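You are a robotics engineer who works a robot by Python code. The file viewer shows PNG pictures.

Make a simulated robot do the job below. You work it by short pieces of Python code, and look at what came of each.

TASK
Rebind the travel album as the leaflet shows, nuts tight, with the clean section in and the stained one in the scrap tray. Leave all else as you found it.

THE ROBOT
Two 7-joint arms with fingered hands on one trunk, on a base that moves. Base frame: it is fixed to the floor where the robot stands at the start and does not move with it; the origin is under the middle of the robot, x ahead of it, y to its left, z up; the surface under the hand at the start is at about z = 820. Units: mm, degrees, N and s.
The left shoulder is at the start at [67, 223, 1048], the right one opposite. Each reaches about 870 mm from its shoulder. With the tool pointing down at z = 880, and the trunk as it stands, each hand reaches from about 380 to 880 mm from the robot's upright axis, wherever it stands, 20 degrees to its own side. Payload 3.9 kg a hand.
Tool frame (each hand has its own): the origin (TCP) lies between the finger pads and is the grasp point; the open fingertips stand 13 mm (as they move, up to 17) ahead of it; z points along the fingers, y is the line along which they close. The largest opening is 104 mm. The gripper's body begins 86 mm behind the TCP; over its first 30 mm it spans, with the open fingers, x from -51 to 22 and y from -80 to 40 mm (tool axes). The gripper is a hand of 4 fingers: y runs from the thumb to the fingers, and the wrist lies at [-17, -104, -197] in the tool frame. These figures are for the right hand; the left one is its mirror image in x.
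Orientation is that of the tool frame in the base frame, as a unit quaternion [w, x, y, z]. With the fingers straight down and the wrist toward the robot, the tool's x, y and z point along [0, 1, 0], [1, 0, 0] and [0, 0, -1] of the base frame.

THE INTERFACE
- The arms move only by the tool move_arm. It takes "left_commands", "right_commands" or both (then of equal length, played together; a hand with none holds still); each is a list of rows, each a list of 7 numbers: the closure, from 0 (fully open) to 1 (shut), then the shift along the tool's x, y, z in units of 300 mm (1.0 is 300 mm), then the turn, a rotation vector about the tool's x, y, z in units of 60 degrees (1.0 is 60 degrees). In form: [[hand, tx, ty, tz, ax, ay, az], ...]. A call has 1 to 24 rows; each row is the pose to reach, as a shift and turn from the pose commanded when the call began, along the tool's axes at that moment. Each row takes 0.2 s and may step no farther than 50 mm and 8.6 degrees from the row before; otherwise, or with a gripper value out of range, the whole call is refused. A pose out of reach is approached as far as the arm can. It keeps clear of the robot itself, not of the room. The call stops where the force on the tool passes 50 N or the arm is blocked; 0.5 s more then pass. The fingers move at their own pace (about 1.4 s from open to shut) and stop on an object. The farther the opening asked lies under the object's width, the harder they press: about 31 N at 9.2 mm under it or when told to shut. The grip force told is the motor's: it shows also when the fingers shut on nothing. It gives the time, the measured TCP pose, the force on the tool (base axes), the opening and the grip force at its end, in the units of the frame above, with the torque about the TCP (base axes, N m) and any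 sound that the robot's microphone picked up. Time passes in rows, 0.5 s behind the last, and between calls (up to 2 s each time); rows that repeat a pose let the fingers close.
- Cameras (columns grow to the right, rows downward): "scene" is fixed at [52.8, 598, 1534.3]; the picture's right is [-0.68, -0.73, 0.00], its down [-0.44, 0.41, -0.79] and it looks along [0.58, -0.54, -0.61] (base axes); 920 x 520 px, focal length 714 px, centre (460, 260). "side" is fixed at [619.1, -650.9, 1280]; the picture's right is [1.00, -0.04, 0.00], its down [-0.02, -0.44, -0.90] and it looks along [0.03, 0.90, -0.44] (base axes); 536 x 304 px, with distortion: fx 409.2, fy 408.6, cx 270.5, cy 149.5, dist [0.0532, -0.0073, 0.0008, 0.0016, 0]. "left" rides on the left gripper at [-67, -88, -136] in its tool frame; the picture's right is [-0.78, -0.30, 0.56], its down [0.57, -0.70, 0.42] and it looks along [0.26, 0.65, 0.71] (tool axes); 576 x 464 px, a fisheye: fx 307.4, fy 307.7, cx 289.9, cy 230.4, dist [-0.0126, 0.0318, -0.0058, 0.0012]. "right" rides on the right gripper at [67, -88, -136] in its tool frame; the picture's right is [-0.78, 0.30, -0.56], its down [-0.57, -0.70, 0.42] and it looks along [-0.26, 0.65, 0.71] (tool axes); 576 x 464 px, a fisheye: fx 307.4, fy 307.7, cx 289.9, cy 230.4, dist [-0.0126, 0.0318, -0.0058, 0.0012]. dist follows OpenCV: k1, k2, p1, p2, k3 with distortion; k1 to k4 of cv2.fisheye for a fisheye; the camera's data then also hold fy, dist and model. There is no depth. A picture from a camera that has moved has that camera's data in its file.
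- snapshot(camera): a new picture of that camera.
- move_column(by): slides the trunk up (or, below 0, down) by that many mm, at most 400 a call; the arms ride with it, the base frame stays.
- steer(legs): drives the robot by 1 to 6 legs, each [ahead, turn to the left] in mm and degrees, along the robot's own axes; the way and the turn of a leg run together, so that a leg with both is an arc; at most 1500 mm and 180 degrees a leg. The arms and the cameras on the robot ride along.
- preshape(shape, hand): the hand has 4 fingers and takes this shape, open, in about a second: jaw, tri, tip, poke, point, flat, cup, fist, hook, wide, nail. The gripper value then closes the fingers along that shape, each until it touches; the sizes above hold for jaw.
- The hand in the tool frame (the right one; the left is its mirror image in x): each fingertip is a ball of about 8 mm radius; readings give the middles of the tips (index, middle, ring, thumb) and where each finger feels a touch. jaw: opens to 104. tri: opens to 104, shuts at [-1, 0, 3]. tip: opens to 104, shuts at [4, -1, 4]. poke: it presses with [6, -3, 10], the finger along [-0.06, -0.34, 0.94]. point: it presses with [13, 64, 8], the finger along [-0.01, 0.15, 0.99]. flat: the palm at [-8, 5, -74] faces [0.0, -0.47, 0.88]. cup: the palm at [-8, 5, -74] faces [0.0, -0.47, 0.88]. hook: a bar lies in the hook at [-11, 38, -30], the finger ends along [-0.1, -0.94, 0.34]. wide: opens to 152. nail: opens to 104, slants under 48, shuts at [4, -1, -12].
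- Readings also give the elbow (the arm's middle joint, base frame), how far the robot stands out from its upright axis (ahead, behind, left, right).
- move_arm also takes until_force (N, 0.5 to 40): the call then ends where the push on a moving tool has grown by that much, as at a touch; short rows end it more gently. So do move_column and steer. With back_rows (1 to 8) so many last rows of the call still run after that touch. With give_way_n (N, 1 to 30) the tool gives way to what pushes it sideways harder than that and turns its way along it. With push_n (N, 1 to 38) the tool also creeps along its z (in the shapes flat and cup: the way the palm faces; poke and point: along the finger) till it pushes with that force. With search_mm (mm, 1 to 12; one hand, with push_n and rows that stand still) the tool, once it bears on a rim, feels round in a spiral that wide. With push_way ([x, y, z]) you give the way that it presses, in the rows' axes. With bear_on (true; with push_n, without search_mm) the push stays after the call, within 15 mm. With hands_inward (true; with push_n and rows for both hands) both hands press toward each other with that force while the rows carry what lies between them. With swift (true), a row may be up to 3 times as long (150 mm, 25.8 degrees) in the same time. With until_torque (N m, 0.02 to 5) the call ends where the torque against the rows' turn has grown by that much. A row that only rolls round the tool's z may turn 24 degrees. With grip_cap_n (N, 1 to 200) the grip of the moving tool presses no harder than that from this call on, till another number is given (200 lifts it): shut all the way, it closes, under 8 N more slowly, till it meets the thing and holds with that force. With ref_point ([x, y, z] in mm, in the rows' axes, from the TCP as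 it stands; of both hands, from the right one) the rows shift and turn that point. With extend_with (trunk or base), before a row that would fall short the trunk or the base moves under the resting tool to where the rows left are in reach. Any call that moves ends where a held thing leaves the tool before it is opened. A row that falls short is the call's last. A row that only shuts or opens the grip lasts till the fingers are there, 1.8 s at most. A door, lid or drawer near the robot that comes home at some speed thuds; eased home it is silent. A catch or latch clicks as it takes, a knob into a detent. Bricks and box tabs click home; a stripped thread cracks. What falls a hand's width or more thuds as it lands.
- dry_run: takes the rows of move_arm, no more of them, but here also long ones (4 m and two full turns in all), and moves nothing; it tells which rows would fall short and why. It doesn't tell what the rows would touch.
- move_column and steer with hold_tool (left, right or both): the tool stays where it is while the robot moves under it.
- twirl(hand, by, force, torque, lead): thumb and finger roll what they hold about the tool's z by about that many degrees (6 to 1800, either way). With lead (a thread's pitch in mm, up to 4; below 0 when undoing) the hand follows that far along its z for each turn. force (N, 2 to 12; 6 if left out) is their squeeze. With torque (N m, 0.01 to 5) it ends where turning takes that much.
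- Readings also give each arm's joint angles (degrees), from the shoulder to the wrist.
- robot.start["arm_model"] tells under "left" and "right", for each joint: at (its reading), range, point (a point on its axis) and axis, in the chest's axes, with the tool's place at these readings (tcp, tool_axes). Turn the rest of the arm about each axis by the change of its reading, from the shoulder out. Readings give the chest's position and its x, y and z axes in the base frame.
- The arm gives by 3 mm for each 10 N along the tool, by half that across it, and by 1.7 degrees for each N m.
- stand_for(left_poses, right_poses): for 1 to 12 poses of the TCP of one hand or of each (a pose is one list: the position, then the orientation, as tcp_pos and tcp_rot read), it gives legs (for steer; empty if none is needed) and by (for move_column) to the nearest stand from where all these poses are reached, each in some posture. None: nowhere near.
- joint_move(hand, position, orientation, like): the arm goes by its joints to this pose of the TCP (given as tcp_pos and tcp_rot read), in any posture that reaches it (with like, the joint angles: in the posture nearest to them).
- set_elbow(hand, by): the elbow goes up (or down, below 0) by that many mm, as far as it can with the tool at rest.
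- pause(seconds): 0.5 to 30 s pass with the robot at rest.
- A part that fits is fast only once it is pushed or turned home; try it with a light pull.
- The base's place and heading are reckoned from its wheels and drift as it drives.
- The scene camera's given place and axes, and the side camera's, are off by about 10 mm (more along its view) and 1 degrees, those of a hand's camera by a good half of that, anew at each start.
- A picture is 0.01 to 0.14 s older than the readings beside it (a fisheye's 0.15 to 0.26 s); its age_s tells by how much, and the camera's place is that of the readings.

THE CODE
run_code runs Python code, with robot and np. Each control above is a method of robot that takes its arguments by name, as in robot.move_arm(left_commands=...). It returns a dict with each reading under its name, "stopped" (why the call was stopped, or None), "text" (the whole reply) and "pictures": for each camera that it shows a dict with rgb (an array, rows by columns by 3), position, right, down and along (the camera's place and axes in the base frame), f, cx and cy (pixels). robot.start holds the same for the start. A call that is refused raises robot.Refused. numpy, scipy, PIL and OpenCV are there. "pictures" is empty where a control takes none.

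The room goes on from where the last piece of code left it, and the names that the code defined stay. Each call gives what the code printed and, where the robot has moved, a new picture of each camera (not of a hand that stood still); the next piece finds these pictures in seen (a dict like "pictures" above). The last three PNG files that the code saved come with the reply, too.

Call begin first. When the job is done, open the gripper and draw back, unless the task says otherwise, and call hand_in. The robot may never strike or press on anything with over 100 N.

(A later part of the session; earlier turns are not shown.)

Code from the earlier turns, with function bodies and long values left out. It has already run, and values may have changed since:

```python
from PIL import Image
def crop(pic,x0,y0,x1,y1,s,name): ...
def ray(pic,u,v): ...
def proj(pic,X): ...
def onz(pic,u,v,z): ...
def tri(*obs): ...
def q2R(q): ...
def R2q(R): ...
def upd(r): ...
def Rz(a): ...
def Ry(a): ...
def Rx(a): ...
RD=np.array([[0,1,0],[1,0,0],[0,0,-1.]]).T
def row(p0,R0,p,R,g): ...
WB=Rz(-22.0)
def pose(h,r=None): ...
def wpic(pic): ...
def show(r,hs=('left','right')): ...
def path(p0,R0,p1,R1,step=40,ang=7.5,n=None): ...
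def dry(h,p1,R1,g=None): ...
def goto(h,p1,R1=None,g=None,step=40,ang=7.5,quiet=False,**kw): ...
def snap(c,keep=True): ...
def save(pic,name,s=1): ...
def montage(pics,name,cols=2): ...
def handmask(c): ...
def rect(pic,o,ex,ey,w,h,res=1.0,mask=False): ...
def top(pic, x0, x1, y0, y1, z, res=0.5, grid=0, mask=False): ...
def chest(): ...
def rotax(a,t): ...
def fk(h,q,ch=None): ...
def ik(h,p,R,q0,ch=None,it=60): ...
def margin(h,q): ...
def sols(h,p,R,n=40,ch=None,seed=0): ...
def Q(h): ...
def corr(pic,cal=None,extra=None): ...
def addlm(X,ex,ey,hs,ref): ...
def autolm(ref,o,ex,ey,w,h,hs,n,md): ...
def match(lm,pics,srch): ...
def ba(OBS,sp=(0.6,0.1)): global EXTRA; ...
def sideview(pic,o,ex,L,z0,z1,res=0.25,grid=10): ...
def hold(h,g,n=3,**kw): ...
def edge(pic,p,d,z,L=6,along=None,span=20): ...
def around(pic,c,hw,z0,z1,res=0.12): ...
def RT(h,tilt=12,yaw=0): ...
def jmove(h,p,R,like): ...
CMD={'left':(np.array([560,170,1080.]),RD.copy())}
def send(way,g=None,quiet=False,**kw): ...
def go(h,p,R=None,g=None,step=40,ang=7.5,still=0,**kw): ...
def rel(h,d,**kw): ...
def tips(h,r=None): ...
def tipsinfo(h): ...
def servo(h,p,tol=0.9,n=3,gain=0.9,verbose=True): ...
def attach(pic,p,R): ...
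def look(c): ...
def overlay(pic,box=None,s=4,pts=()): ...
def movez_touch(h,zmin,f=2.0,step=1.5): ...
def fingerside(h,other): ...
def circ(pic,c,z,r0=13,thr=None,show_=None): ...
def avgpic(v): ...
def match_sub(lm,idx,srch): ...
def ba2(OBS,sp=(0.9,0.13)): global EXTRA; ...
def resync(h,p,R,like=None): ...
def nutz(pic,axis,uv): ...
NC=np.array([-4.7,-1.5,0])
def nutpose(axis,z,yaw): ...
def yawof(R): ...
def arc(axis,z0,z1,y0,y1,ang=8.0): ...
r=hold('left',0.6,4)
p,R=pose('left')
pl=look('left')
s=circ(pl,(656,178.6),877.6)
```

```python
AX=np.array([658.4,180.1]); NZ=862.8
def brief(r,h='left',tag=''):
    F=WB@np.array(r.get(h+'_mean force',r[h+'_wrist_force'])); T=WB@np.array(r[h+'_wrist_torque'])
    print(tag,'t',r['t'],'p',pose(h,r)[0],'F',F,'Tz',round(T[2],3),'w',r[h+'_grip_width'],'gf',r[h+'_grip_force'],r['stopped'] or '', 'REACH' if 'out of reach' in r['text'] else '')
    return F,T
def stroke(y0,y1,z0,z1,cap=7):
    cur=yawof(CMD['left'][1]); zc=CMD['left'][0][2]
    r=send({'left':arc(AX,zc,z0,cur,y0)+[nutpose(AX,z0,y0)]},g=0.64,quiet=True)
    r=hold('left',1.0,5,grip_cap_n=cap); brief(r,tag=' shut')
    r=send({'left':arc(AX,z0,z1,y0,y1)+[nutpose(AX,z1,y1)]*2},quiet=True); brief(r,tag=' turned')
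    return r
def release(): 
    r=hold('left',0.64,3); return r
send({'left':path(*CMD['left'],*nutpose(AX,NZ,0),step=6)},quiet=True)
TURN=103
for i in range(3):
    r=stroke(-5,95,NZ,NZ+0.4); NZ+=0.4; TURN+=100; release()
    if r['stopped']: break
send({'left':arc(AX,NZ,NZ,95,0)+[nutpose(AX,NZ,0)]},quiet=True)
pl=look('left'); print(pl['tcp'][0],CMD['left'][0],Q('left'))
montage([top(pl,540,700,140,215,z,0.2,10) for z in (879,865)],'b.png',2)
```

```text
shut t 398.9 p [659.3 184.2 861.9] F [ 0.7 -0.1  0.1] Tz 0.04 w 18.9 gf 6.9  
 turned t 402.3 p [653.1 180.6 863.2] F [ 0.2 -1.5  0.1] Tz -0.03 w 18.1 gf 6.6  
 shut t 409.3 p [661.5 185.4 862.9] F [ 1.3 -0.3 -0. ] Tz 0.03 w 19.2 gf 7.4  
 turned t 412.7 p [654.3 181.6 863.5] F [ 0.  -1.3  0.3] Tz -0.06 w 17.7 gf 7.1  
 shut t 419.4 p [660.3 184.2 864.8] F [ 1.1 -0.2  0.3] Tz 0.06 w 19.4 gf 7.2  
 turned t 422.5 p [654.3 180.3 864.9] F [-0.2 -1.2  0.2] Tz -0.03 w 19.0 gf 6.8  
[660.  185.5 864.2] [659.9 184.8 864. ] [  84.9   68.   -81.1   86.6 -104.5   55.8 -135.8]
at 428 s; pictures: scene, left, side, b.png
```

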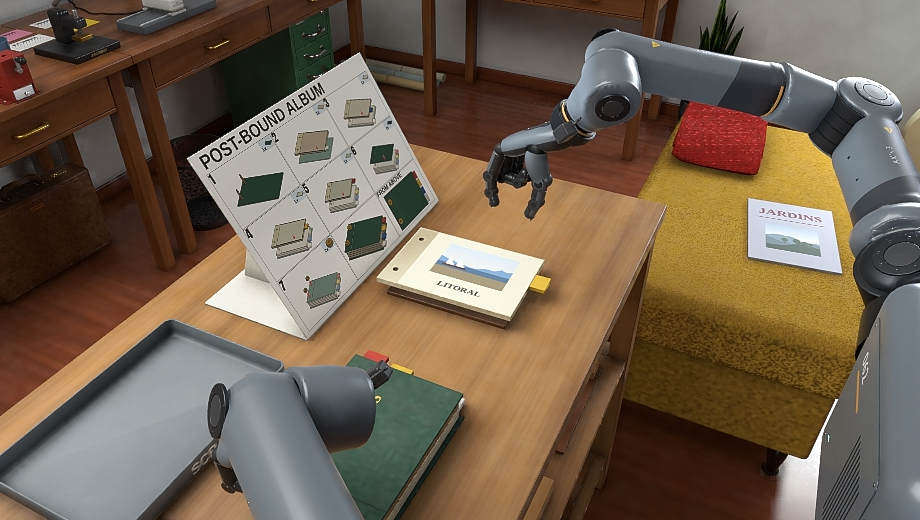

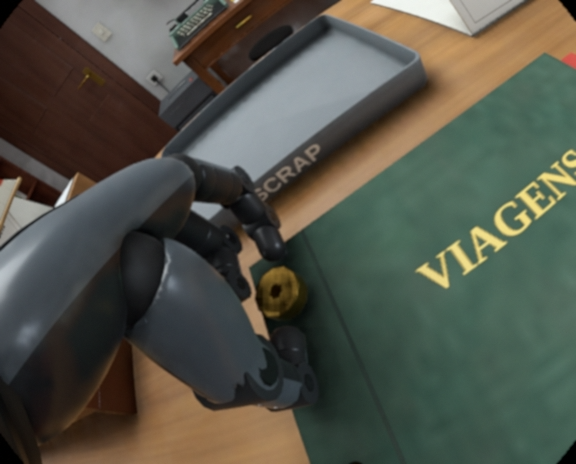

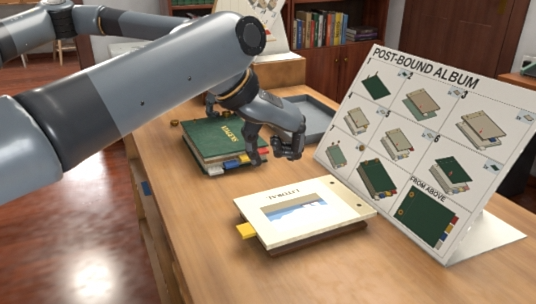

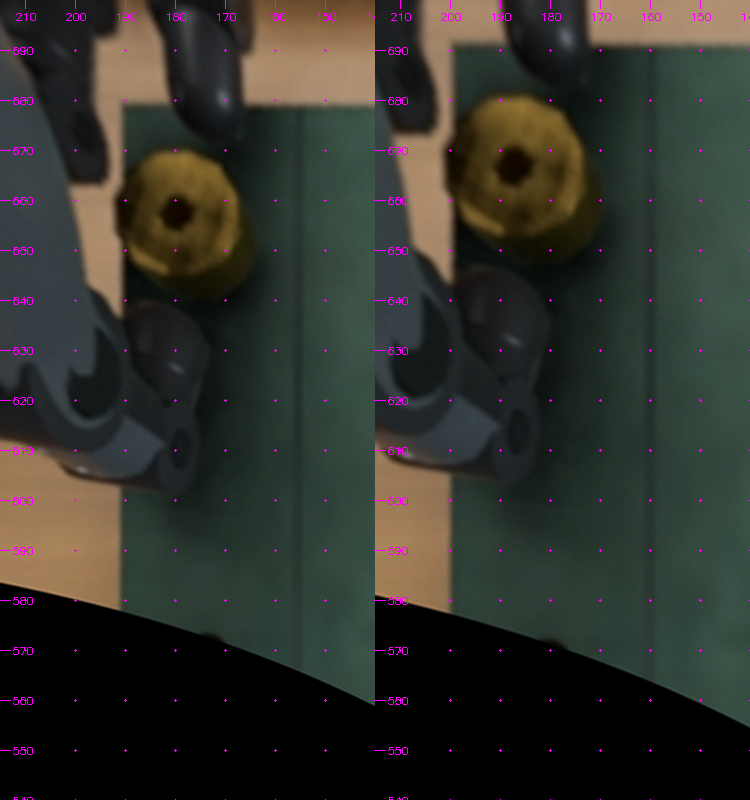

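```python
AX=np.array([658.0,179.8])
def pulltest(dz=3.0):
    r=rel('left',[0,0,dz],step=1.5,still=4,quiet=True); F,T=brief(r,tag='  pull'); return F[2]
for i in range(8):
    r=stroke(-5,95,NZ,NZ+0.41); NZ+=0.41; TURN+=100
    if r['stopped']: break
    if i>=6:
        f=pulltest(); rel('left',[0,0,-3],step=1.5,quiet=True)
    release()
send({'left':arc(AX,NZ,NZ,95,0)+[nutpose(AX,NZ,0)]},quiet=True)
pl=look('left'); print(TURN,pl['tcp'][0],CMD['left'][0],Q('left'))
montage([top(pl,540,700,140,215,z,0.2,10) for z in (882.3,865)],'b.png',2)
```

```text
shut t 430.6 p [658.7 185.1 863.1] F [ 0.9 -0.1  0.2] Tz 0.03 w 20.5 gf 6.6  
 turned t 433.7 p [653.3 179.9 862.6] F [-0.  -1.8  0.3] Tz -0.03 w 19.6 gf 7.1  
 shut t 441.4 p [660.2 184.2 864.8] F [1.2 0.1 0.1] Tz 0.04 w 19.9 gf 7.2  
 turned t 444.5 p [652.4 179.9 864.3] F [-0.7 -1.3 -0.2] Tz -0.04 w 19.2 gf 6.8  
 shut t 451.4 p [659.7 184.2 863.4] F [0.9 0.  0. ] Tz 0.07 w 19.8 gf 6.8  
 turned t 454.7 p [651.7 181.7 865.2] F [-1.1 -0.9 -0.1] Tz -0.03 w 18.4 gf 6.9  
 shut t 461.8 p [660.3 184.4 864.2] F [ 1.1 -0.2  0.1] Tz 0.05 w 19.7 gf 7.0  
 turned t 465.0 p [652.7 180.6 864.8] F [ 0.7 -0.6  0. ] Tz -0.02 w 19.0 gf 7.3  
 shut t 472.2 p [661.  184.3 864. ] F [ 1.2 -0.2 -0. ] Tz 0.06 w 20.4 gf 6.2  
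 turned t 475.5 p [653.4 182.  867.4] F [-1.1 -0.5  0.1] Tz -0.03 w 19.3 gf 7.4  
 shut t 482.4 p [660.4 184.9 865.9] F [ 0.   0.1 -0.1] Tz 0.03 w 19.4 gf 6.5  
 turned t 485.5 p [651.7 180.9 866.2] F [-0.3 -1.2 -0.1] Tz -0.03 w 18.6 gf 7.0  
 shut t 492.5 p [659.9 185.2 865.8] F [ 0.4 -0.2  0. ] Tz 0.04 w 19.9 gf 7.1  
 turned t 495.6 p [652.2 181.1 866.8] F [-0.8  0.2  0.2] Tz -0.05 w 18.6 gf 6.6  
  pull t 496.9 p [652.7 181.  868.9] F [-1.5 -2.3 -4.8] Tz -0.05 w 17.2 gf 6.8  
 shut t 504.3 p [659.8 184.4 866.8] F [ 1.  -0.1 -0.1] Tz 0.03 w 20.8 gf 7.3  
 turned t 507.4 p [653.3 180.5 867.4] F [-0.1 -0.4  0. ] Tz -0.05 w 18.8 gf 7.2  
  pull t 508.7 p [653.8 180.3 868.3] F [-1.1 -0.6 -3.3] Tz 0.02 w 18.4 gf 6.4  
1203 [660. 186. 868.] [659.5 184.5 867.3] [  86.4   68.5  -82.7   86.8 -103.3   55.2 -135.9]
at 514 s; pictures: scene, left, side, b.png
```

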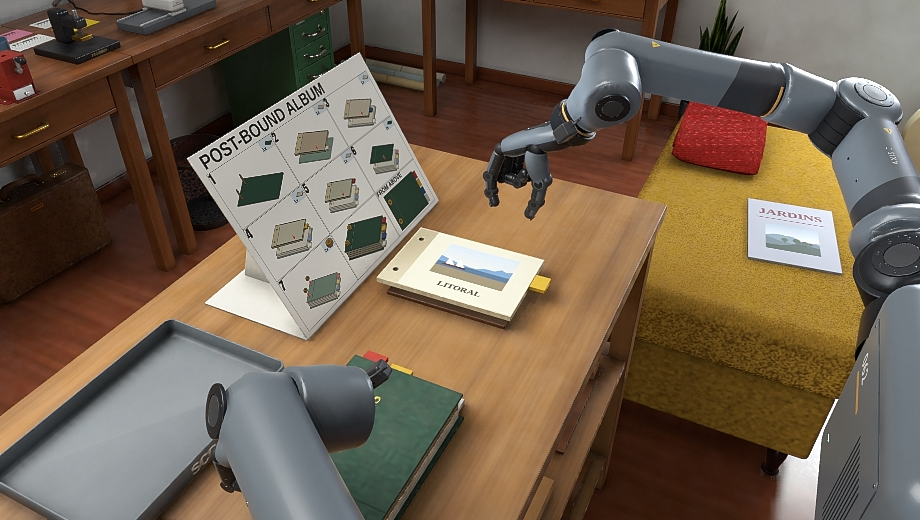

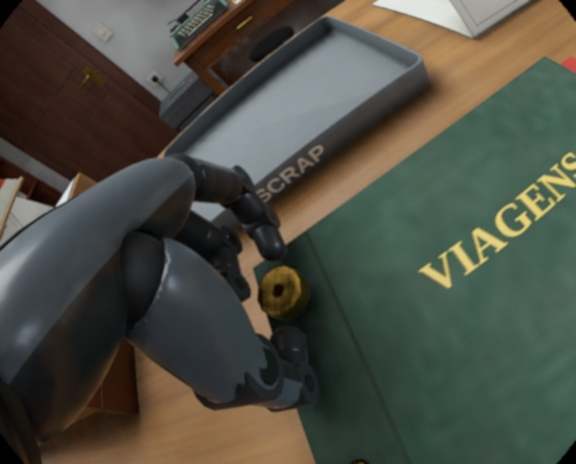

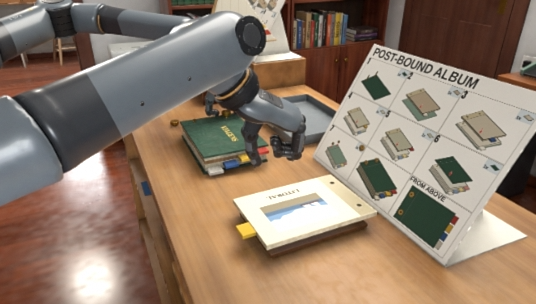

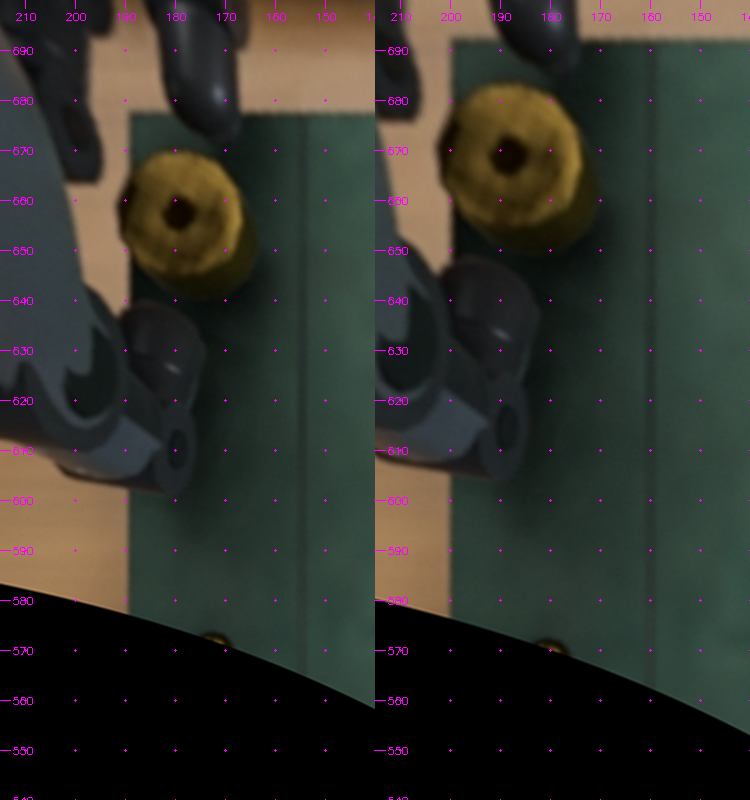

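```python
NZ-=1.3; free=False
for i in range(10):
    r=stroke(-5,95,NZ,NZ+0.3); NZ+=0.3; TURN+=100
    if r['stopped']: break
    f=pulltest()
    if f>-1.2:
        f=pulltest()
        if f>-1.2: free=True; break
        rel('left',[0,0,-3],step=1.5,quiet=True)
    rel('left',[0,0,-3],step=1.5,quiet=True)
    release()
print(TURN,free,NZ)
pl=look('left'); Image.fromarray(overlay(pl,(200,200,400,400))).save('a.png')
```

```text
shut t 516.4 p [661.  185.1 865.7] F [-0.  -0.1  0. ] Tz -0.01 w 19.7 gf 6.6  
 turned t 519.5 p [653.3 181.6 866.3] F [ 0.3 -0.7  0.5] Tz -0.03 w 19.4 gf 7.1  
  pull t 520.8 p [653.  182.2 867.6] F [-0.9 -1.1 -3.5] Tz -0.03 w 18.4 gf 6.2  
 shut t 528.2 p [659.9 186.2 866. ] F [ 1.6 -0.2  0.2] Tz 0.03 w 18.8 gf 6.9  
 turned t 531.3 p [653.5 182.1 867. ] F [1.1 0.  0.8] Tz 0.0 w 18.4 gf 6.2  
  pull t 532.6 p [652.4 181.3 867. ] F [-0.6  0.2 -3.1] Tz -0.01 w 18.1 gf 6.8  
 shut t 539.9 p [660.  184.6 865.7] F [ 0.3 -0.1 -0. ] Tz 0.06 w 19.6 gf 6.6  
 turned t 543.1 p [653.2 181.1 866.2] F [-0.   0.3  0.7] Tz 0.01 w 19.1 gf 7.3  
  pull t 544.4 p [652.4 182.  868. ] F [-1.7  0.1 -4.7] Tz -0.06 w 18.3 gf 7.1  
 shut t 551.6 p [661.6 185.5 866.4] F [0.8 0.1 0.1] Tz 0.11 w 19.3 gf 7.0  
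 turned t 554.7 p [652.5 181.6 866. ] F [-0.6  0.8  0.2] Tz 0.01 w 18.6 gf 6.7  
  pull t 556.1 p [653.5 181.  868.4] F [-0.3  0.6 -0.5] Tz -0.03 w 18.6 gf 7.1  
  pull t 557.4 p [652.4 182.2 872.2] F [-0.3  0.2 -0.4] Tz -0.01 w 18.3 gf 7.0  
1603 True 867.1799999999995
at 557 s; pictures: scene, left, side, a.png
```

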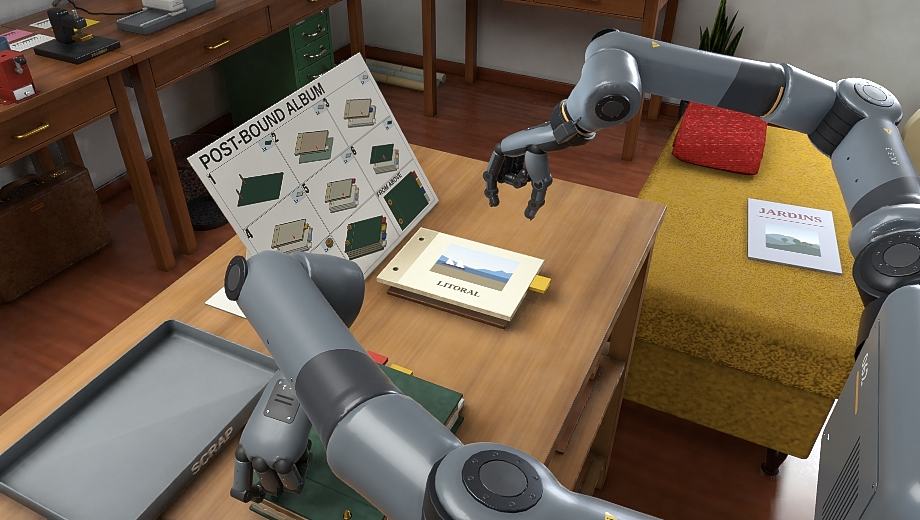

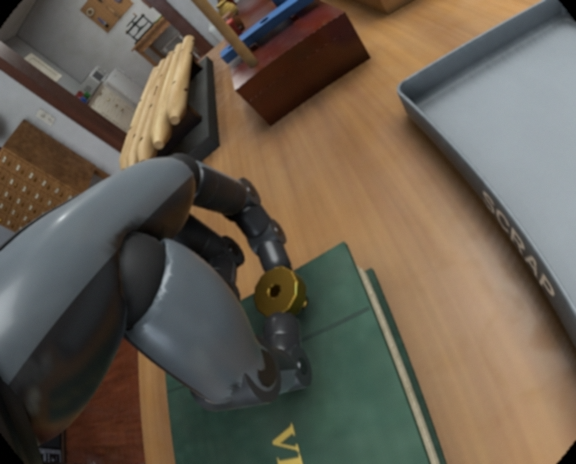

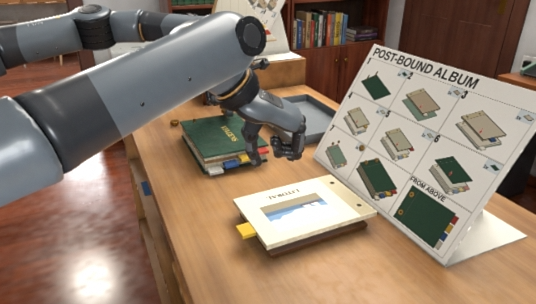

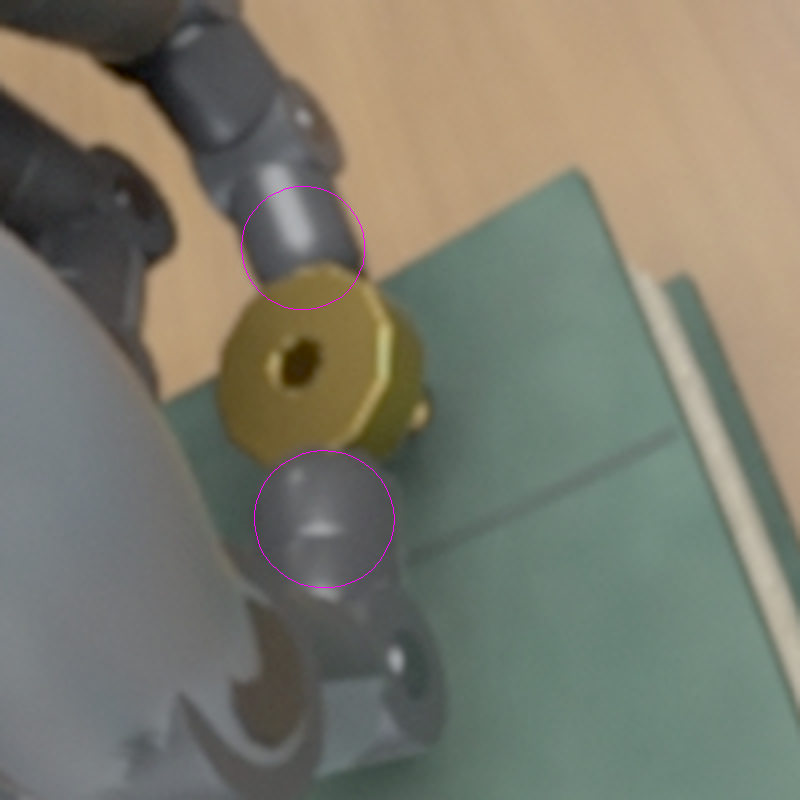

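```python
rel('left',[0,0,28],step=6,quiet=True)
r=go('left',[625,300,900],Rz(25)@RD,step=25,still=1)
go('left',[625,300,828],step=18,still=1,quiet=True)
r=movez_touch('left',812,f=1.8)
r=hold('left',0.62,5)
rel('left',[0,0,40],step=10)
pl=look('left'); s=circ(pl,(625,295),833); print(s); NUT2=s[:2]
go('left',[590,230,950],RD)
pl=look('left')
montage([top(pl,510,710,120,330,z,0.25,10) for z in (865,833)],'b.png',2)
```

```text
t 561.3 stopped: None
  left [626.3 301.6 899.9] rv [ 0.2 -0.1 25.4] F [ 1.4 -0.5 -1.4] T [0.0, 0.03, 0.0] w 18.3 gf 6.2 J [  94   82  -90   94 -106   65 -118]
   # left_touch: [[-7.7, 10.5, -10.6], -, -, [-1.0, -13.2, -13.6]]
   err left [ 1.3  1.6 -0.1]
t 565.2 stopped: stopped in row 10 (left hand): the force on the tool changed by as much as was asked; the commanded pose now lies on the row's line, as far along as the tool got
  left [625.8 301.5 817.2] rv [ 0.1 -0.2 24.8] F [-0.7 -0.2  1.3] T [-0.03, -0.01, -0.02] w 18.7 gf 6.9 J [  87   79  -92   94 -113   58 -111]
   # left_touch: [[-8.1, 10.0, -11.4], -, -, [-1.5, -13.6, -13.4]]
   # stopped in row 10 (left hand): the force on the tool changed by as much as was asked; the commanded pose now lies on the row's line, as far along as the tool got
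   err left [0. 0. 0.]
t 568.5 stopped: None
  left [624.5 301.6 855. ] rv [ 0.1 -0.2 24.8] F [ 0.8  0.  -0.4] T [0.03, -0.06, -0.02] w 39.8 gf 0.0 J [  89   81  -90   95 -110   62 -114]
   err left [-0.5  1.6 -2.2]
[624.1 293.6  11.7]
t 569.9 stopped: None
  left [589.3 231.3 948.4] rv [0. 0. 0.] F [-0.8  1.   0.3] T [-0.02, 0.03, 0.01] w 39.8 gf 0.1 J [  94   87  -83  102  -94   61 -140]
   err left [-0.7  1.3 -1.6]
at 570 s; pictures: scene, left, side, b.png
```

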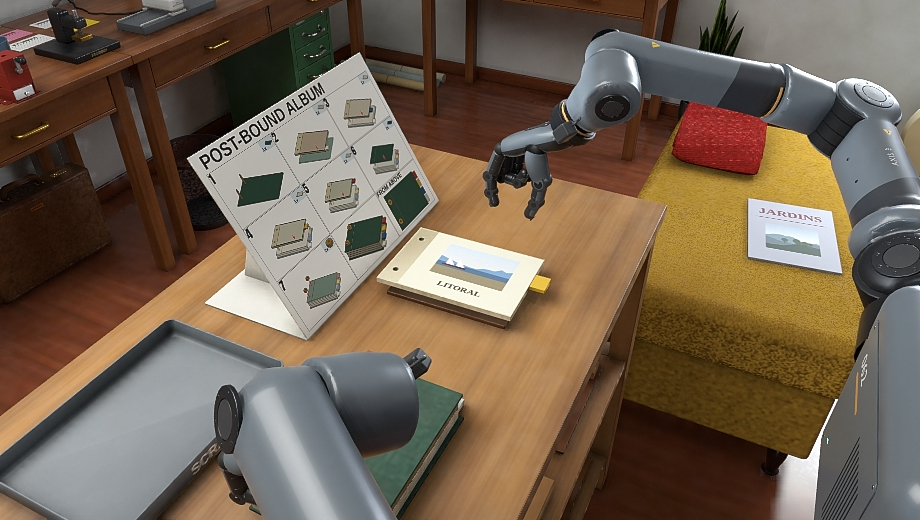

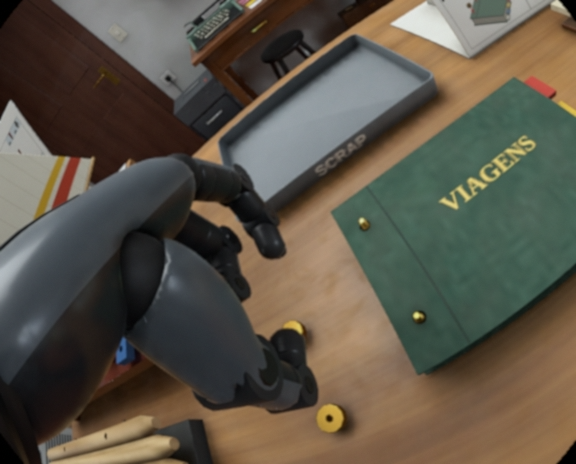

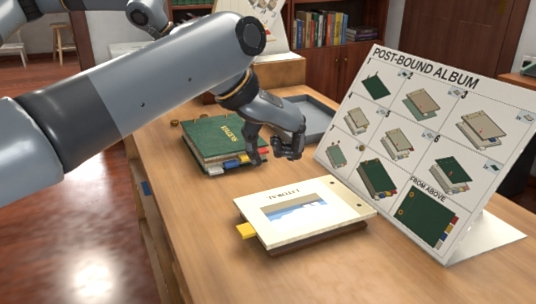

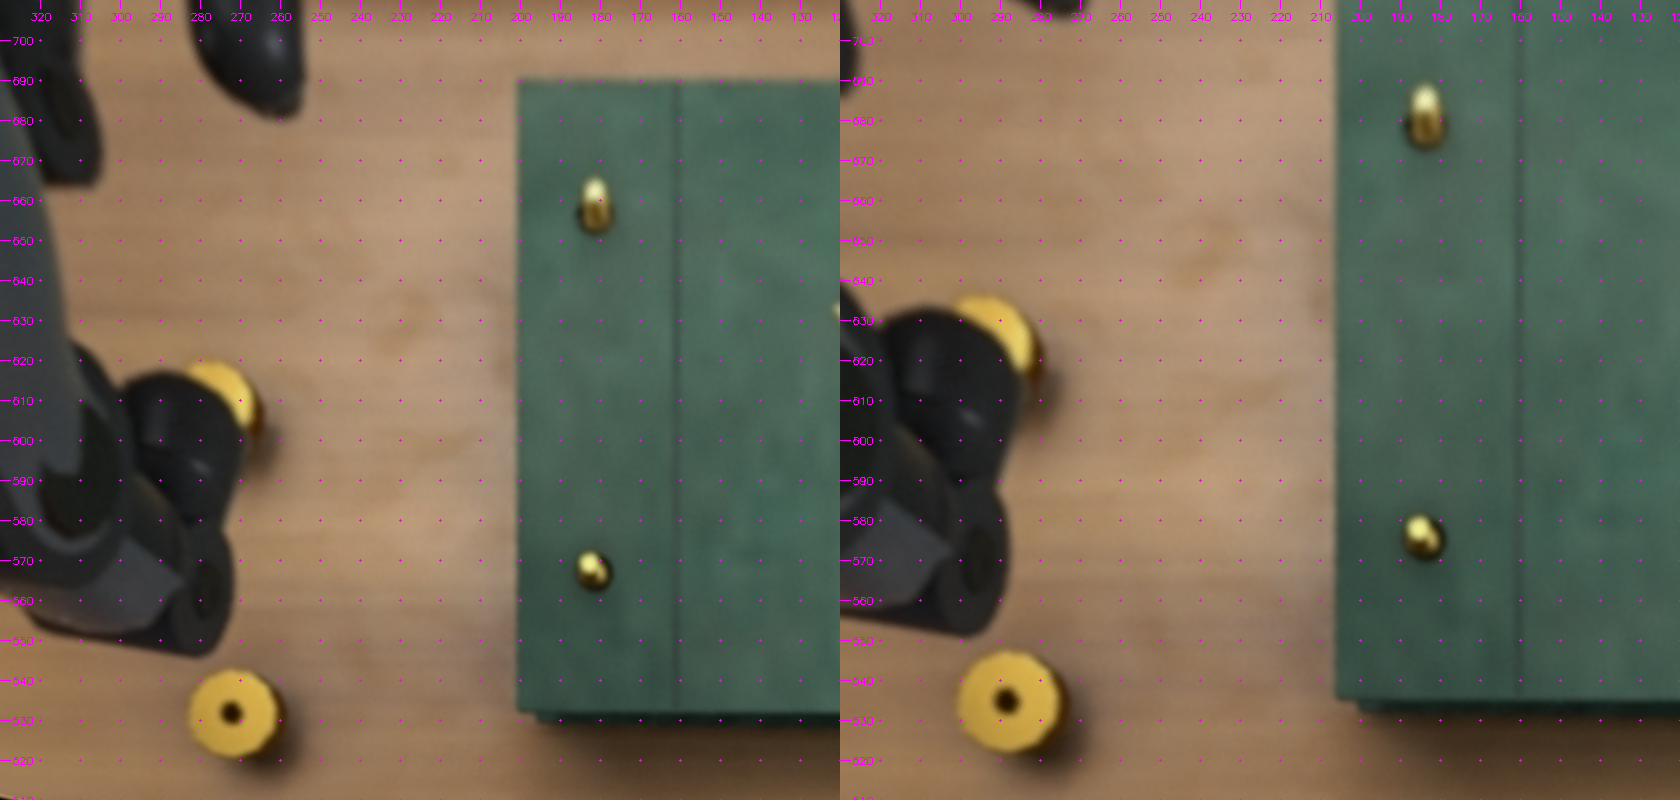

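```python
NUT1=np.array([536.5,289.5]); NUT2=np.array([623.5,294.5])
go('left',[570,200,1000],RD,quiet=True)
pr=look('right')
montage([top(pr,500,790,-380,-170,854.3,0.3,20)],'a.png',1)
def chain(h,poses,q0,ch=None):
    q=np.array(q0,float); out=[]
    for p,R in poses:
        q,ok=ik(h,np.array(p,float),R,q,ch); out.append((ok,round(margin(h,q)),np.round(q).astype(int).tolist()))
    return out
C=np.array([650,-275.]); 
def tabpose(a,z=854):
    Rr=Rz(a); d=Rr@np.array([-125,-21.2,0]); return np.r_[C+d[:2],z],Rz(a-88.7)@RD
c0=chest()
for dz in (0,60,120):
    print(dz)
    for o in chain('right',[tabpose(a) for a in (88.7,70,50,30,15,0)],Q('right'),(c0[0]+[0,0,dz],c0[1])): print('  ',o)
print(dry('right',*tabpose(0,920))['text'])
```

```text
0
   (False, 0, [56, 80, -53, 72, -92, 53, -172])
   (True, 31, [58, 88, -56, 87, -106, 58, -141])
   (True, 43, [60, 90, -58, 99, -116, 72, -111])
   (True, 24, [63, 86, -58, 104, -120, 91, -88])
   (True, 10, [66, 79, -58, 104, -120, 105, -72])
   (True, 0, [70, 71, -62, 100, -116, 115, -55])
60
   (False, 0, [53, 77, -56, 70, -93, 46, -172])
   (True, 34, [55, 85, -60, 86, -110, 51, -138])
   (True, 43, [57, 87, -61, 98, -121, 67, -107])
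   (True, 29, [59, 83, -61, 104, -125, 86, -84])
   (True, 15, [61, 76, -61, 103, -124, 100, -68])
   (True, 3, [62, 68, -61, 99, -122, 112, -53])
120
   (False, 0, [50, 73, -60, 67, -93, 39, -172])
   (True, 38, [53, 81, -65, 83, -114, 45, -134])
   (True, 37, [54, 83, -66, 95, -127, 62, -102])
   (True, 33, [56, 79, -65, 101, -130, 82, -80])
   (True, 20, [57, 72, -65, 100, -129, 95, -65])
   (True, 9, [58, 65, -64, 96, -126, 106, -51])
every row is in reach
right fingertips at the last pose, as now bent (base frame): [[617.0, -99.0, 917.0], [586.0, -79.0, 967.0], [567.0, -83.0, 974.0], [586.0, -50.0, 918.0]]
at 571 s; pictures: scene, left, side, a.png
```

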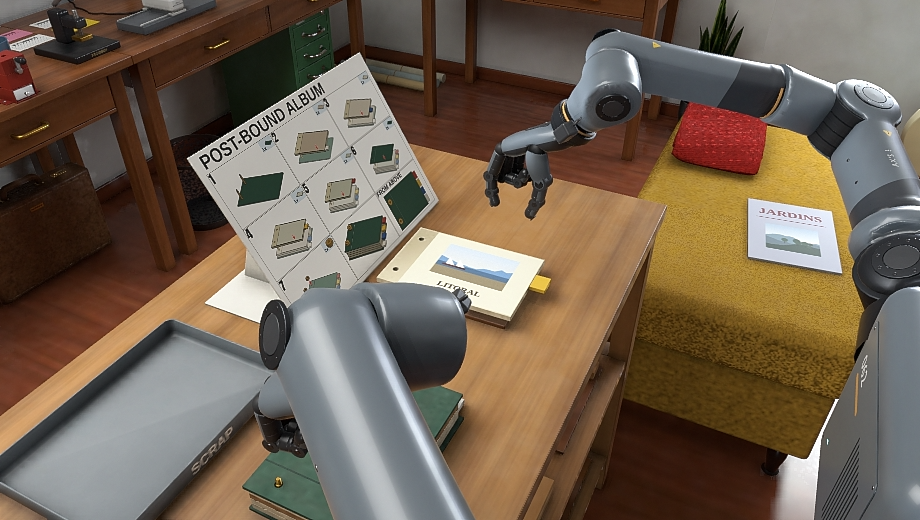

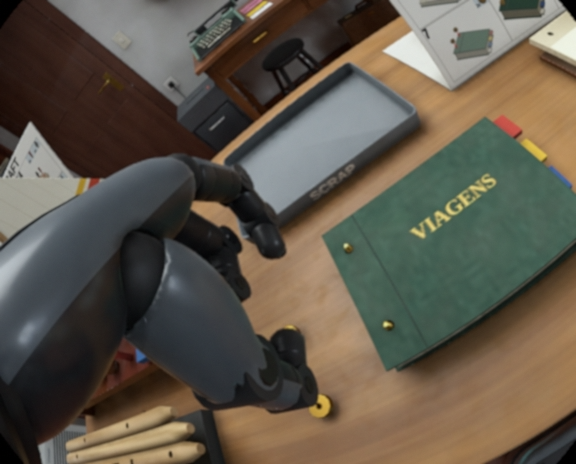

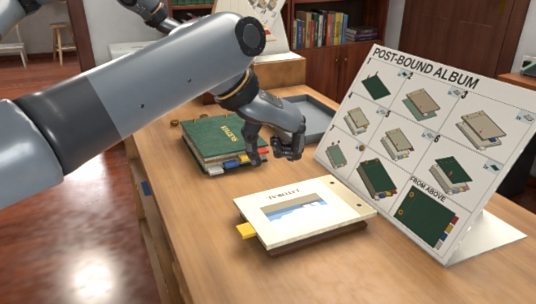

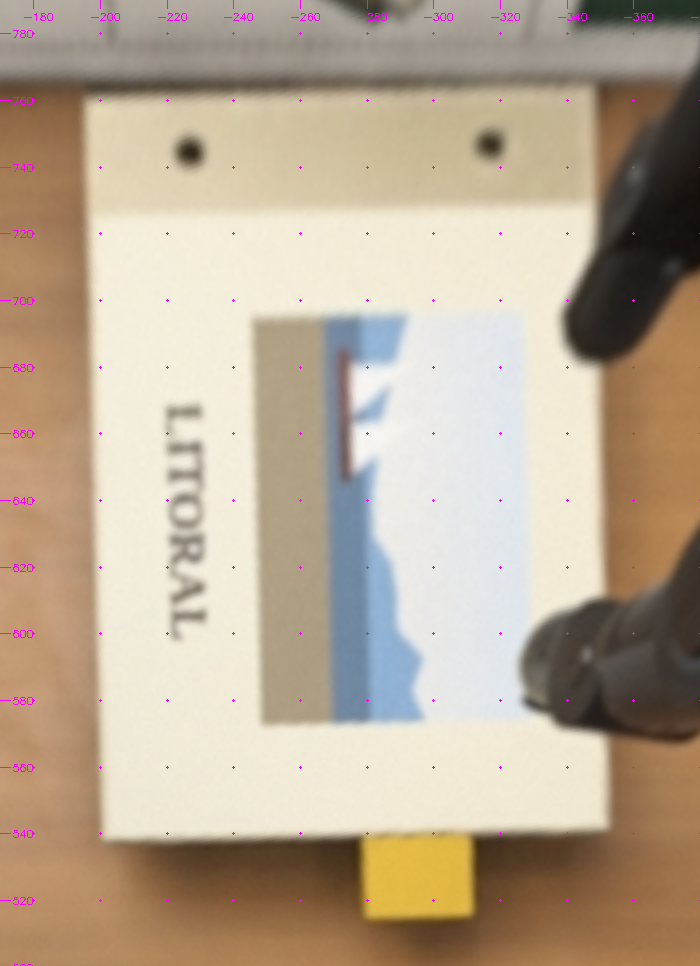

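```python
def twoball(h,A,B,tilt,I,T):
    """tool pose that puts index ball I on A and thumb ball T on B (midpoints matched); tilt leans the hand away from its camera side"""
    A,B,I,T=[np.array(v,float) for v in (A,B,I,T)]
    e2=(I-T)/np.linalg.norm(I-T); e3=np.array([0,0,1.])-e2*e2[2]; e3/=np.linalg.norm(e3); e1=np.cross(e2,e3)
    f2=(A-B)/np.linalg.norm(A-B); d=np.array([0,0,-1.])+f2*f2[2]; d/=np.linalg.norm(d); f1=np.cross(f2,d)
    s=1 if h=='right' else -1; t=np.radians(tilt)
    f3=np.cos(t)*d+s*np.sin(t)*f1; f1=np.cross(f2,f3)
    R=np.stack([f1,f2,f3],1)@np.stack([e1,e2,e3],1).T
    return (A+B)/2-R@((I+T)/2),R
C=np.array([650.5,-274.5])
I32,T32=[8.5,22.5,4.3],[-0.3,-24.6,3.2]
def tabpose(a,z=850,tilt=15):
    Rr=Rz(a+1.2); M=np.r_[C,z]+Rr@np.array([-125.5,-18.7,0]); u=Rr@np.array([0,-1,0.])
    return twoball('right',M+u,M-u,tilt,I32,T32)
print(tabpose(0)[0],tabpose(0)[1][:,2],tabpose(88.8)[0],tabpose(88.8)[1][:,2])
for dz,tl in ((0,15),(60,15),(120,15),(60,25)):
    print(dz,tl)
    for o in chain('right',[tabpose(a,850,tl) for a in (50,70,88.8,50,30,15,0)],Q('right'),(c0[0]+[0,0,dz],c0[1]))[2:]: print('  ',o)
```

```text
[ 520.4 -296.1  852.5] [ 0.3 -0.  -1. ] [ 669.4 -405.1  852.5] [ 0.   0.3 -1. ]
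0 15
   (True, 4, [52, 80, -51, 68, -82, 50, -168])
   (True, 41, [55, 96, -56, 103, -113, 62, -95])
   (True, 32, [58, 92, -56, 111, -120, 83, -68])
   (True, 15, [61, 84, -56, 112, -121, 100, -51])
   (True, 1, [64, 74, -56, 108, -121, 114, -35])
60 15
   (True, 2, [48, 77, -54, 67, -81, 44, -170])
   (True, 42, [52, 93, -61, 102, -119, 57, -90])
   (True, 34, [55, 89, -60, 110, -126, 79, -63])
   (True, 20, [57, 81, -60, 111, -127, 95, -47])
   (True, 6, [59, 71, -60, 107, -125, 109, -32])
120 15
   (False, 0, [44, 72, -54, 63, -81, 38, -172])
   (True, 38, [48, 88, -63, 99, -126, 53, -85])
   (True, 31, [49, 84, -62, 107, -133, 75, -60])
   (True, 23, [51, 76, -61, 108, -133, 92, -44])
   (True, 10, [53, 67, -61, 104, -132, 105, -30])
60 25
   (False, 0, [37, 69, -33, 60, -81, 51, -172])
   (True, 42, [28, 93, -37, 102, -118, 49, -89])
   (True, 29, [31, 90, -37, 115, -131, 72, -59])
   (True, 22, [36, 80, -38, 118, -137, 93, -44])
   (True, 3, [41, 68, -41, 115, -140, 112, -32])
at 571 s; pictures: none, as the robot has not moved
```

```python
r=upd(robot.move_column(by=70)); show(r)
resync('left',[570,200,1050],RD,[70,72,-48,100,-110,76,-136])
resync('right',[580,-300,1020],Rz(-30)@RT('right',10),[60,85,-55,101,-110,70,-115])
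p,R=tabpose(0,900); print(dry('right',p,R)['text'])
go('right',p+[0,0,40],R,g=0.5)
go('right',p,R,step=20,still=3)
pr=look('right'); print(pr['tcp'][0],CMD['right'][0]); tipsinfo('right')
montage([top(pr,490,620,-370,-220,854.3,0.2,10)],'a.png',1)
```

```text
t 572.2 stopped: None
  left [ 570.   199.7 1068.7] rv [0.1 0.3 0.2] F [ 0.   0.3 -0.3] T [-0.01, 0.0, 0.0] w 39.8 gf 0.0 J [ 102   86  -82  103  -92   68 -137]
  right [ 581.7 -300.9 1047.9] rv [  9.7  -1.4 -15. ] F [-1.2  0.3 -0.2] T [-0.01, 0.0, -0.02] w 41.8 gf 0.2 J [  62   94  -45  101  -94   67 -135]
t 573.9 stopped: None
  left [ 569.9  199.4 1049.7] rv [-0.2  0.   0.2] F [-0.6  1.2 -0.1] T [0.01, 0.02, -0.02] w 39.8 gf 0.1 J [  69   79  -45  104 -104   79 -138]
   err [-0.1 -0.6 -0.3]
t 574.9 stopped: None
  right [ 580.7 -300.5 1019.7] rv [  9.8  -2.9 -30.1] F [ 0.1 -0.7  0.1] T [0.03, -0.0, 0.04] w 41.8 gf 0.0 J [  63   92  -48  105 -106   73 -113]
   err [ 0.7 -0.5 -0.3]
every row is in reach
right fingertips at the last pose, as now bent (base frame): [[608.0, -105.0, 901.0], [570.0, -83.0, 945.0], [549.0, -84.0, 947.0], [586.0, -50.0, 901.0]]
t 577.3 stopped: None
  right [ 519.7 -296.6  940.7] rv [ 12.1 -12.2 -98.8] F [-0.1  0.4 -0.2] T [-0.01, -0.04, 0.03] w 50.1 gf 0.0 J [  69   76  -61  108 -118  114  -35]
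   err right [-0.6 -0.5 -1.8]
t 578.4 stopped: None
  right [ 519.2 -295.2  902.3] rv [ 12.2 -11.6 -98.9] F [ 0.2 -0.6  0. ] T [0.03, 0.01, -0.02] w 50.1 gf 0.0 J [  70   75  -68  108 -118  108  -31]
   err right [-1.1  0.9 -0.2]
[ 518.2 -294.5  902.6] [ 520.4 -296.1  902.5]
right index [ 523.9 -329.2  899.7] thumb [ 525.4 -261.2  900.4] mid [ 524.6 -295.2  900.1]
at 578 s; pictures: scene, right, left, side, a.png
```

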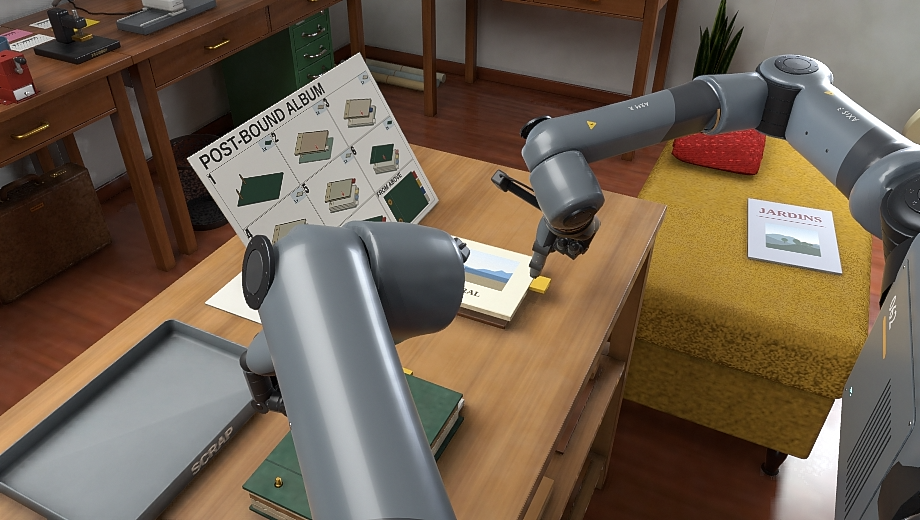

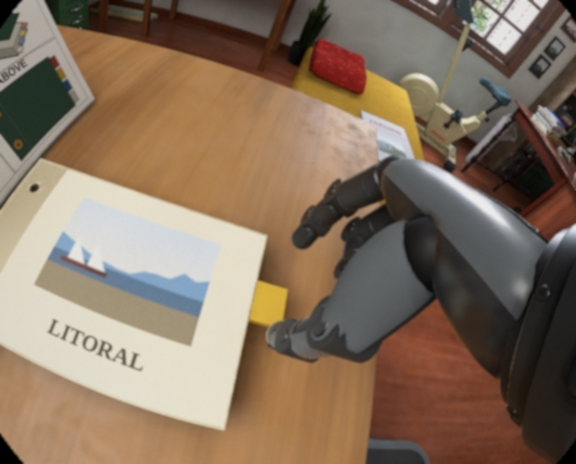

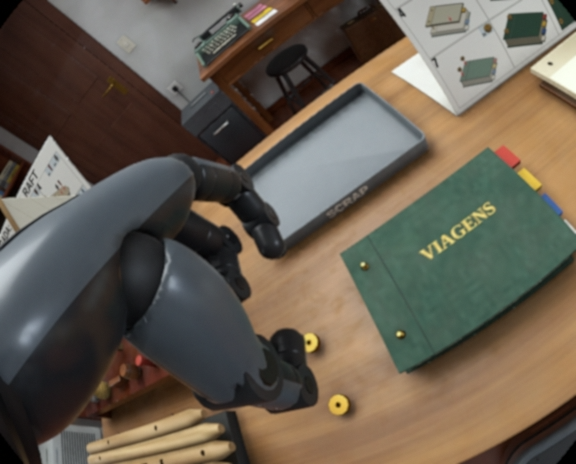

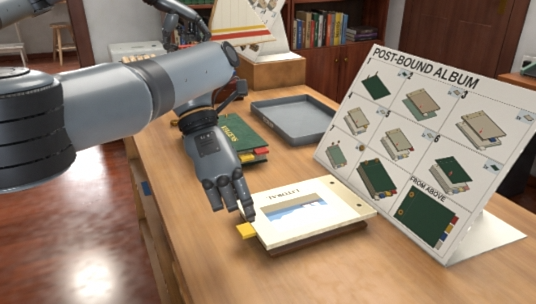

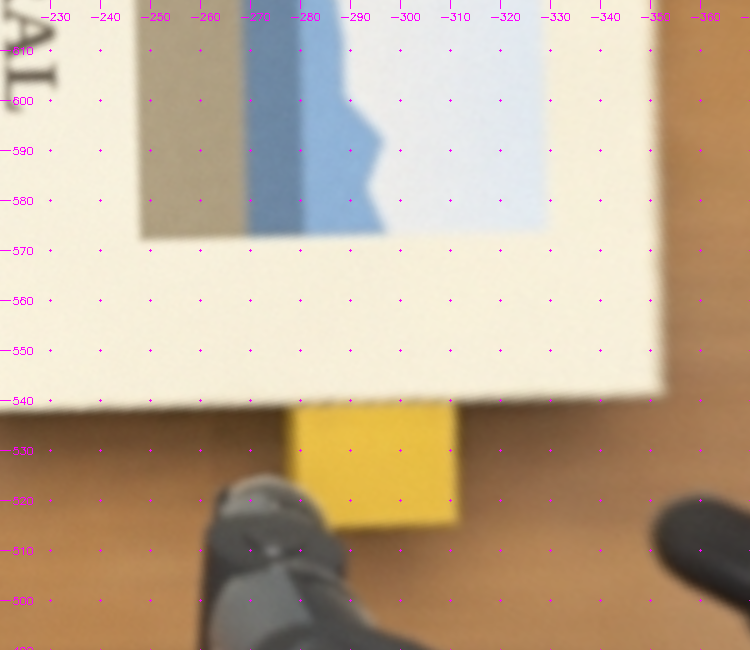

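```python
OFF=np.array([2.2,-0.7,0])
p,R=tabpose(0,850.5)
go('right',p+OFF,R,step=10,still=2)
r=hold('right',1.0,6,grip_cap_n=6); show(r,('right',)); tipsinfo('right'); print(r['right_fingertips'])
pr=look('right'); Image.fromarray(overlay(pr,(190,200,390,400))).save('a.png')
```

```text
t 579.9 stopped: None
  right [ 521.2 -296.5  850.7] rv [ 12.2 -11.6 -98.9] F [-0.1  0.2 -0.2] T [0.01, -0.0, 0.0] w 50.1 gf 0.0 J [  66   72  -70  106 -122  104  -29]
   err right [-1.4  0.3 -2.3]
t 582.3 stopped: None
  right [ 521.1 -296.4  851.1] rv [ 12.4 -11.5 -99.1] F [ 0.3 -0.1  0.5] T [0.02, -0.01, 0.02] w 26.5 gf 6.0 J [  66   72  -70  106 -122  104  -29]
   # right_touch: [[8.2, 14.4, 2.8], -, -, [1.1, -18.5, 3.3]]
right index [ 526.9 -316.4  848. ] thumb [ 525.7 -273.   848.9] mid [ 526.3 -294.7  848.5]
[[8.1, 18.9, 4.7], [-11.0, -3.0, -55.4], [-30.4, -6.8, -62.8], [-0.1, -23.8, 3.0]]
at 582 s; pictures: scene, right, side, a.png
```

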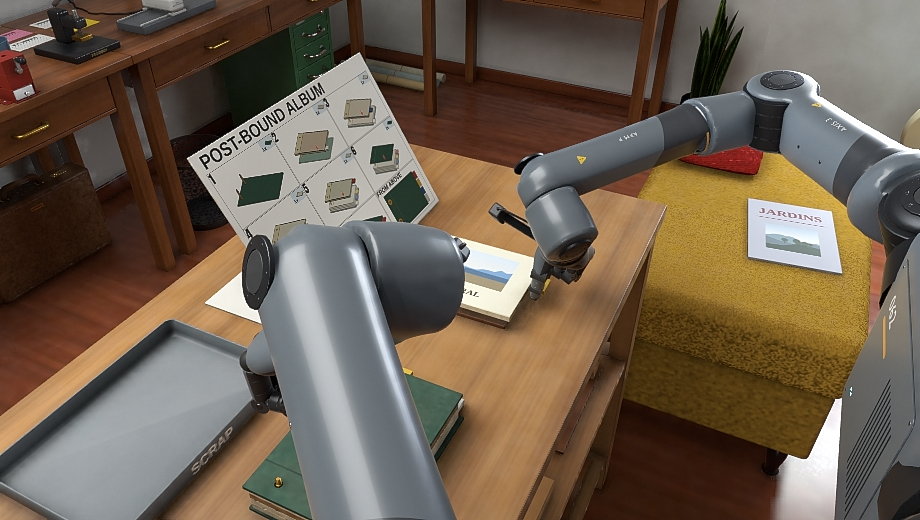

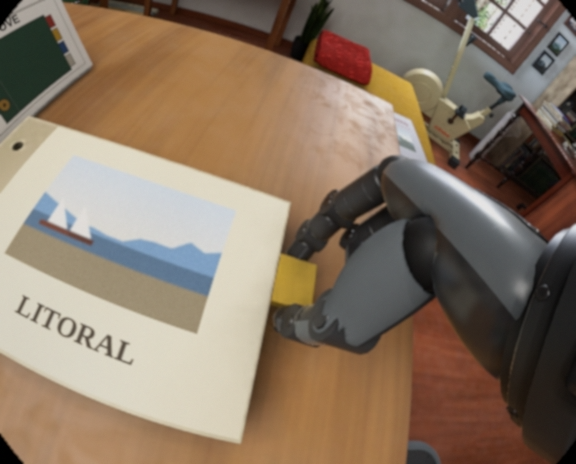

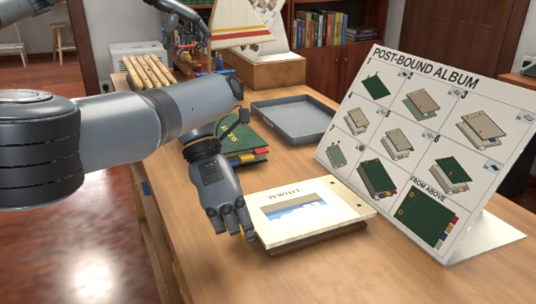

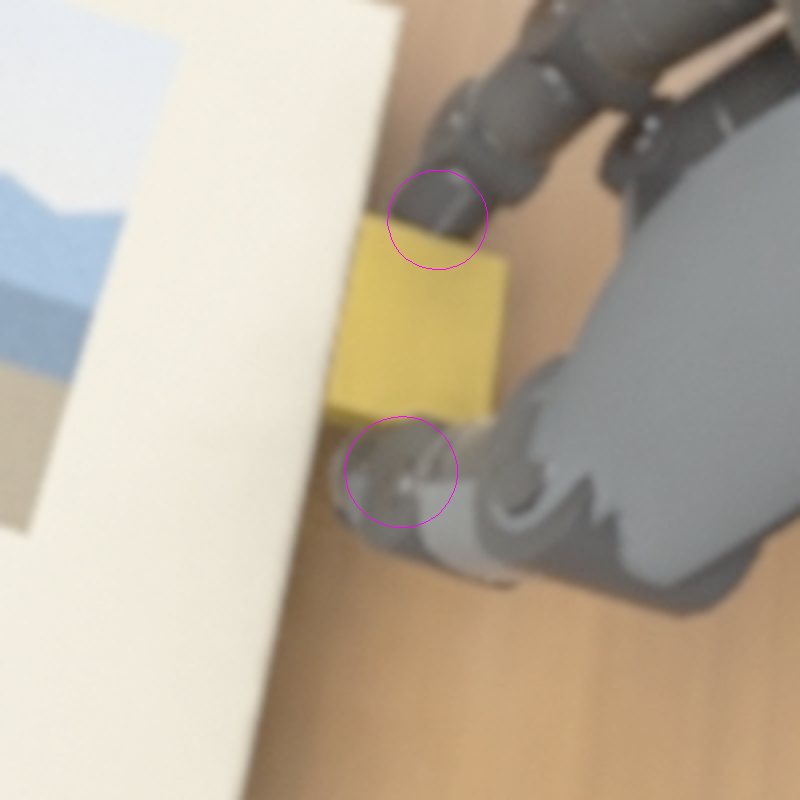

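```python
r=hold('right',1.0,3,grip_cap_n=10)
p0,R0=CMD['right']; Cc=np.array([651.5,-275,0])
def swing(a): return Cc+Rz(a)@(p0-Cc)+[0,0,0.5],Rz(a)@R0
r=send({'right':[swing(a) for a in np.arange(2.5,30.1,2.5)]})
pr=look('right'); ps=look('side')
montage([top(pr,490,800,-430,-120,854.3,0.5,20),top(ps,490,800,-430,-120,854.3,0.5,20)],'a.png',2)
```

```text
t 585.8 stopped: None
  right [ 550.  -358.   852.2] rv [ 13.9  -7.7 -69.3] F [ 0.6 -0.4  0.5] T [-0.0, 0.02, -0.09] w 25.7 gf 10.0 J [  62   88  -71  109 -126   76  -60]
   # right_touch: [[7.8, 13.5, 3.6], -, -, [0.9, -18.4, 3.3]]
   err right [-0.7  0.3 -1.3]
at 586 s; pictures: scene, right, side, a.png
```

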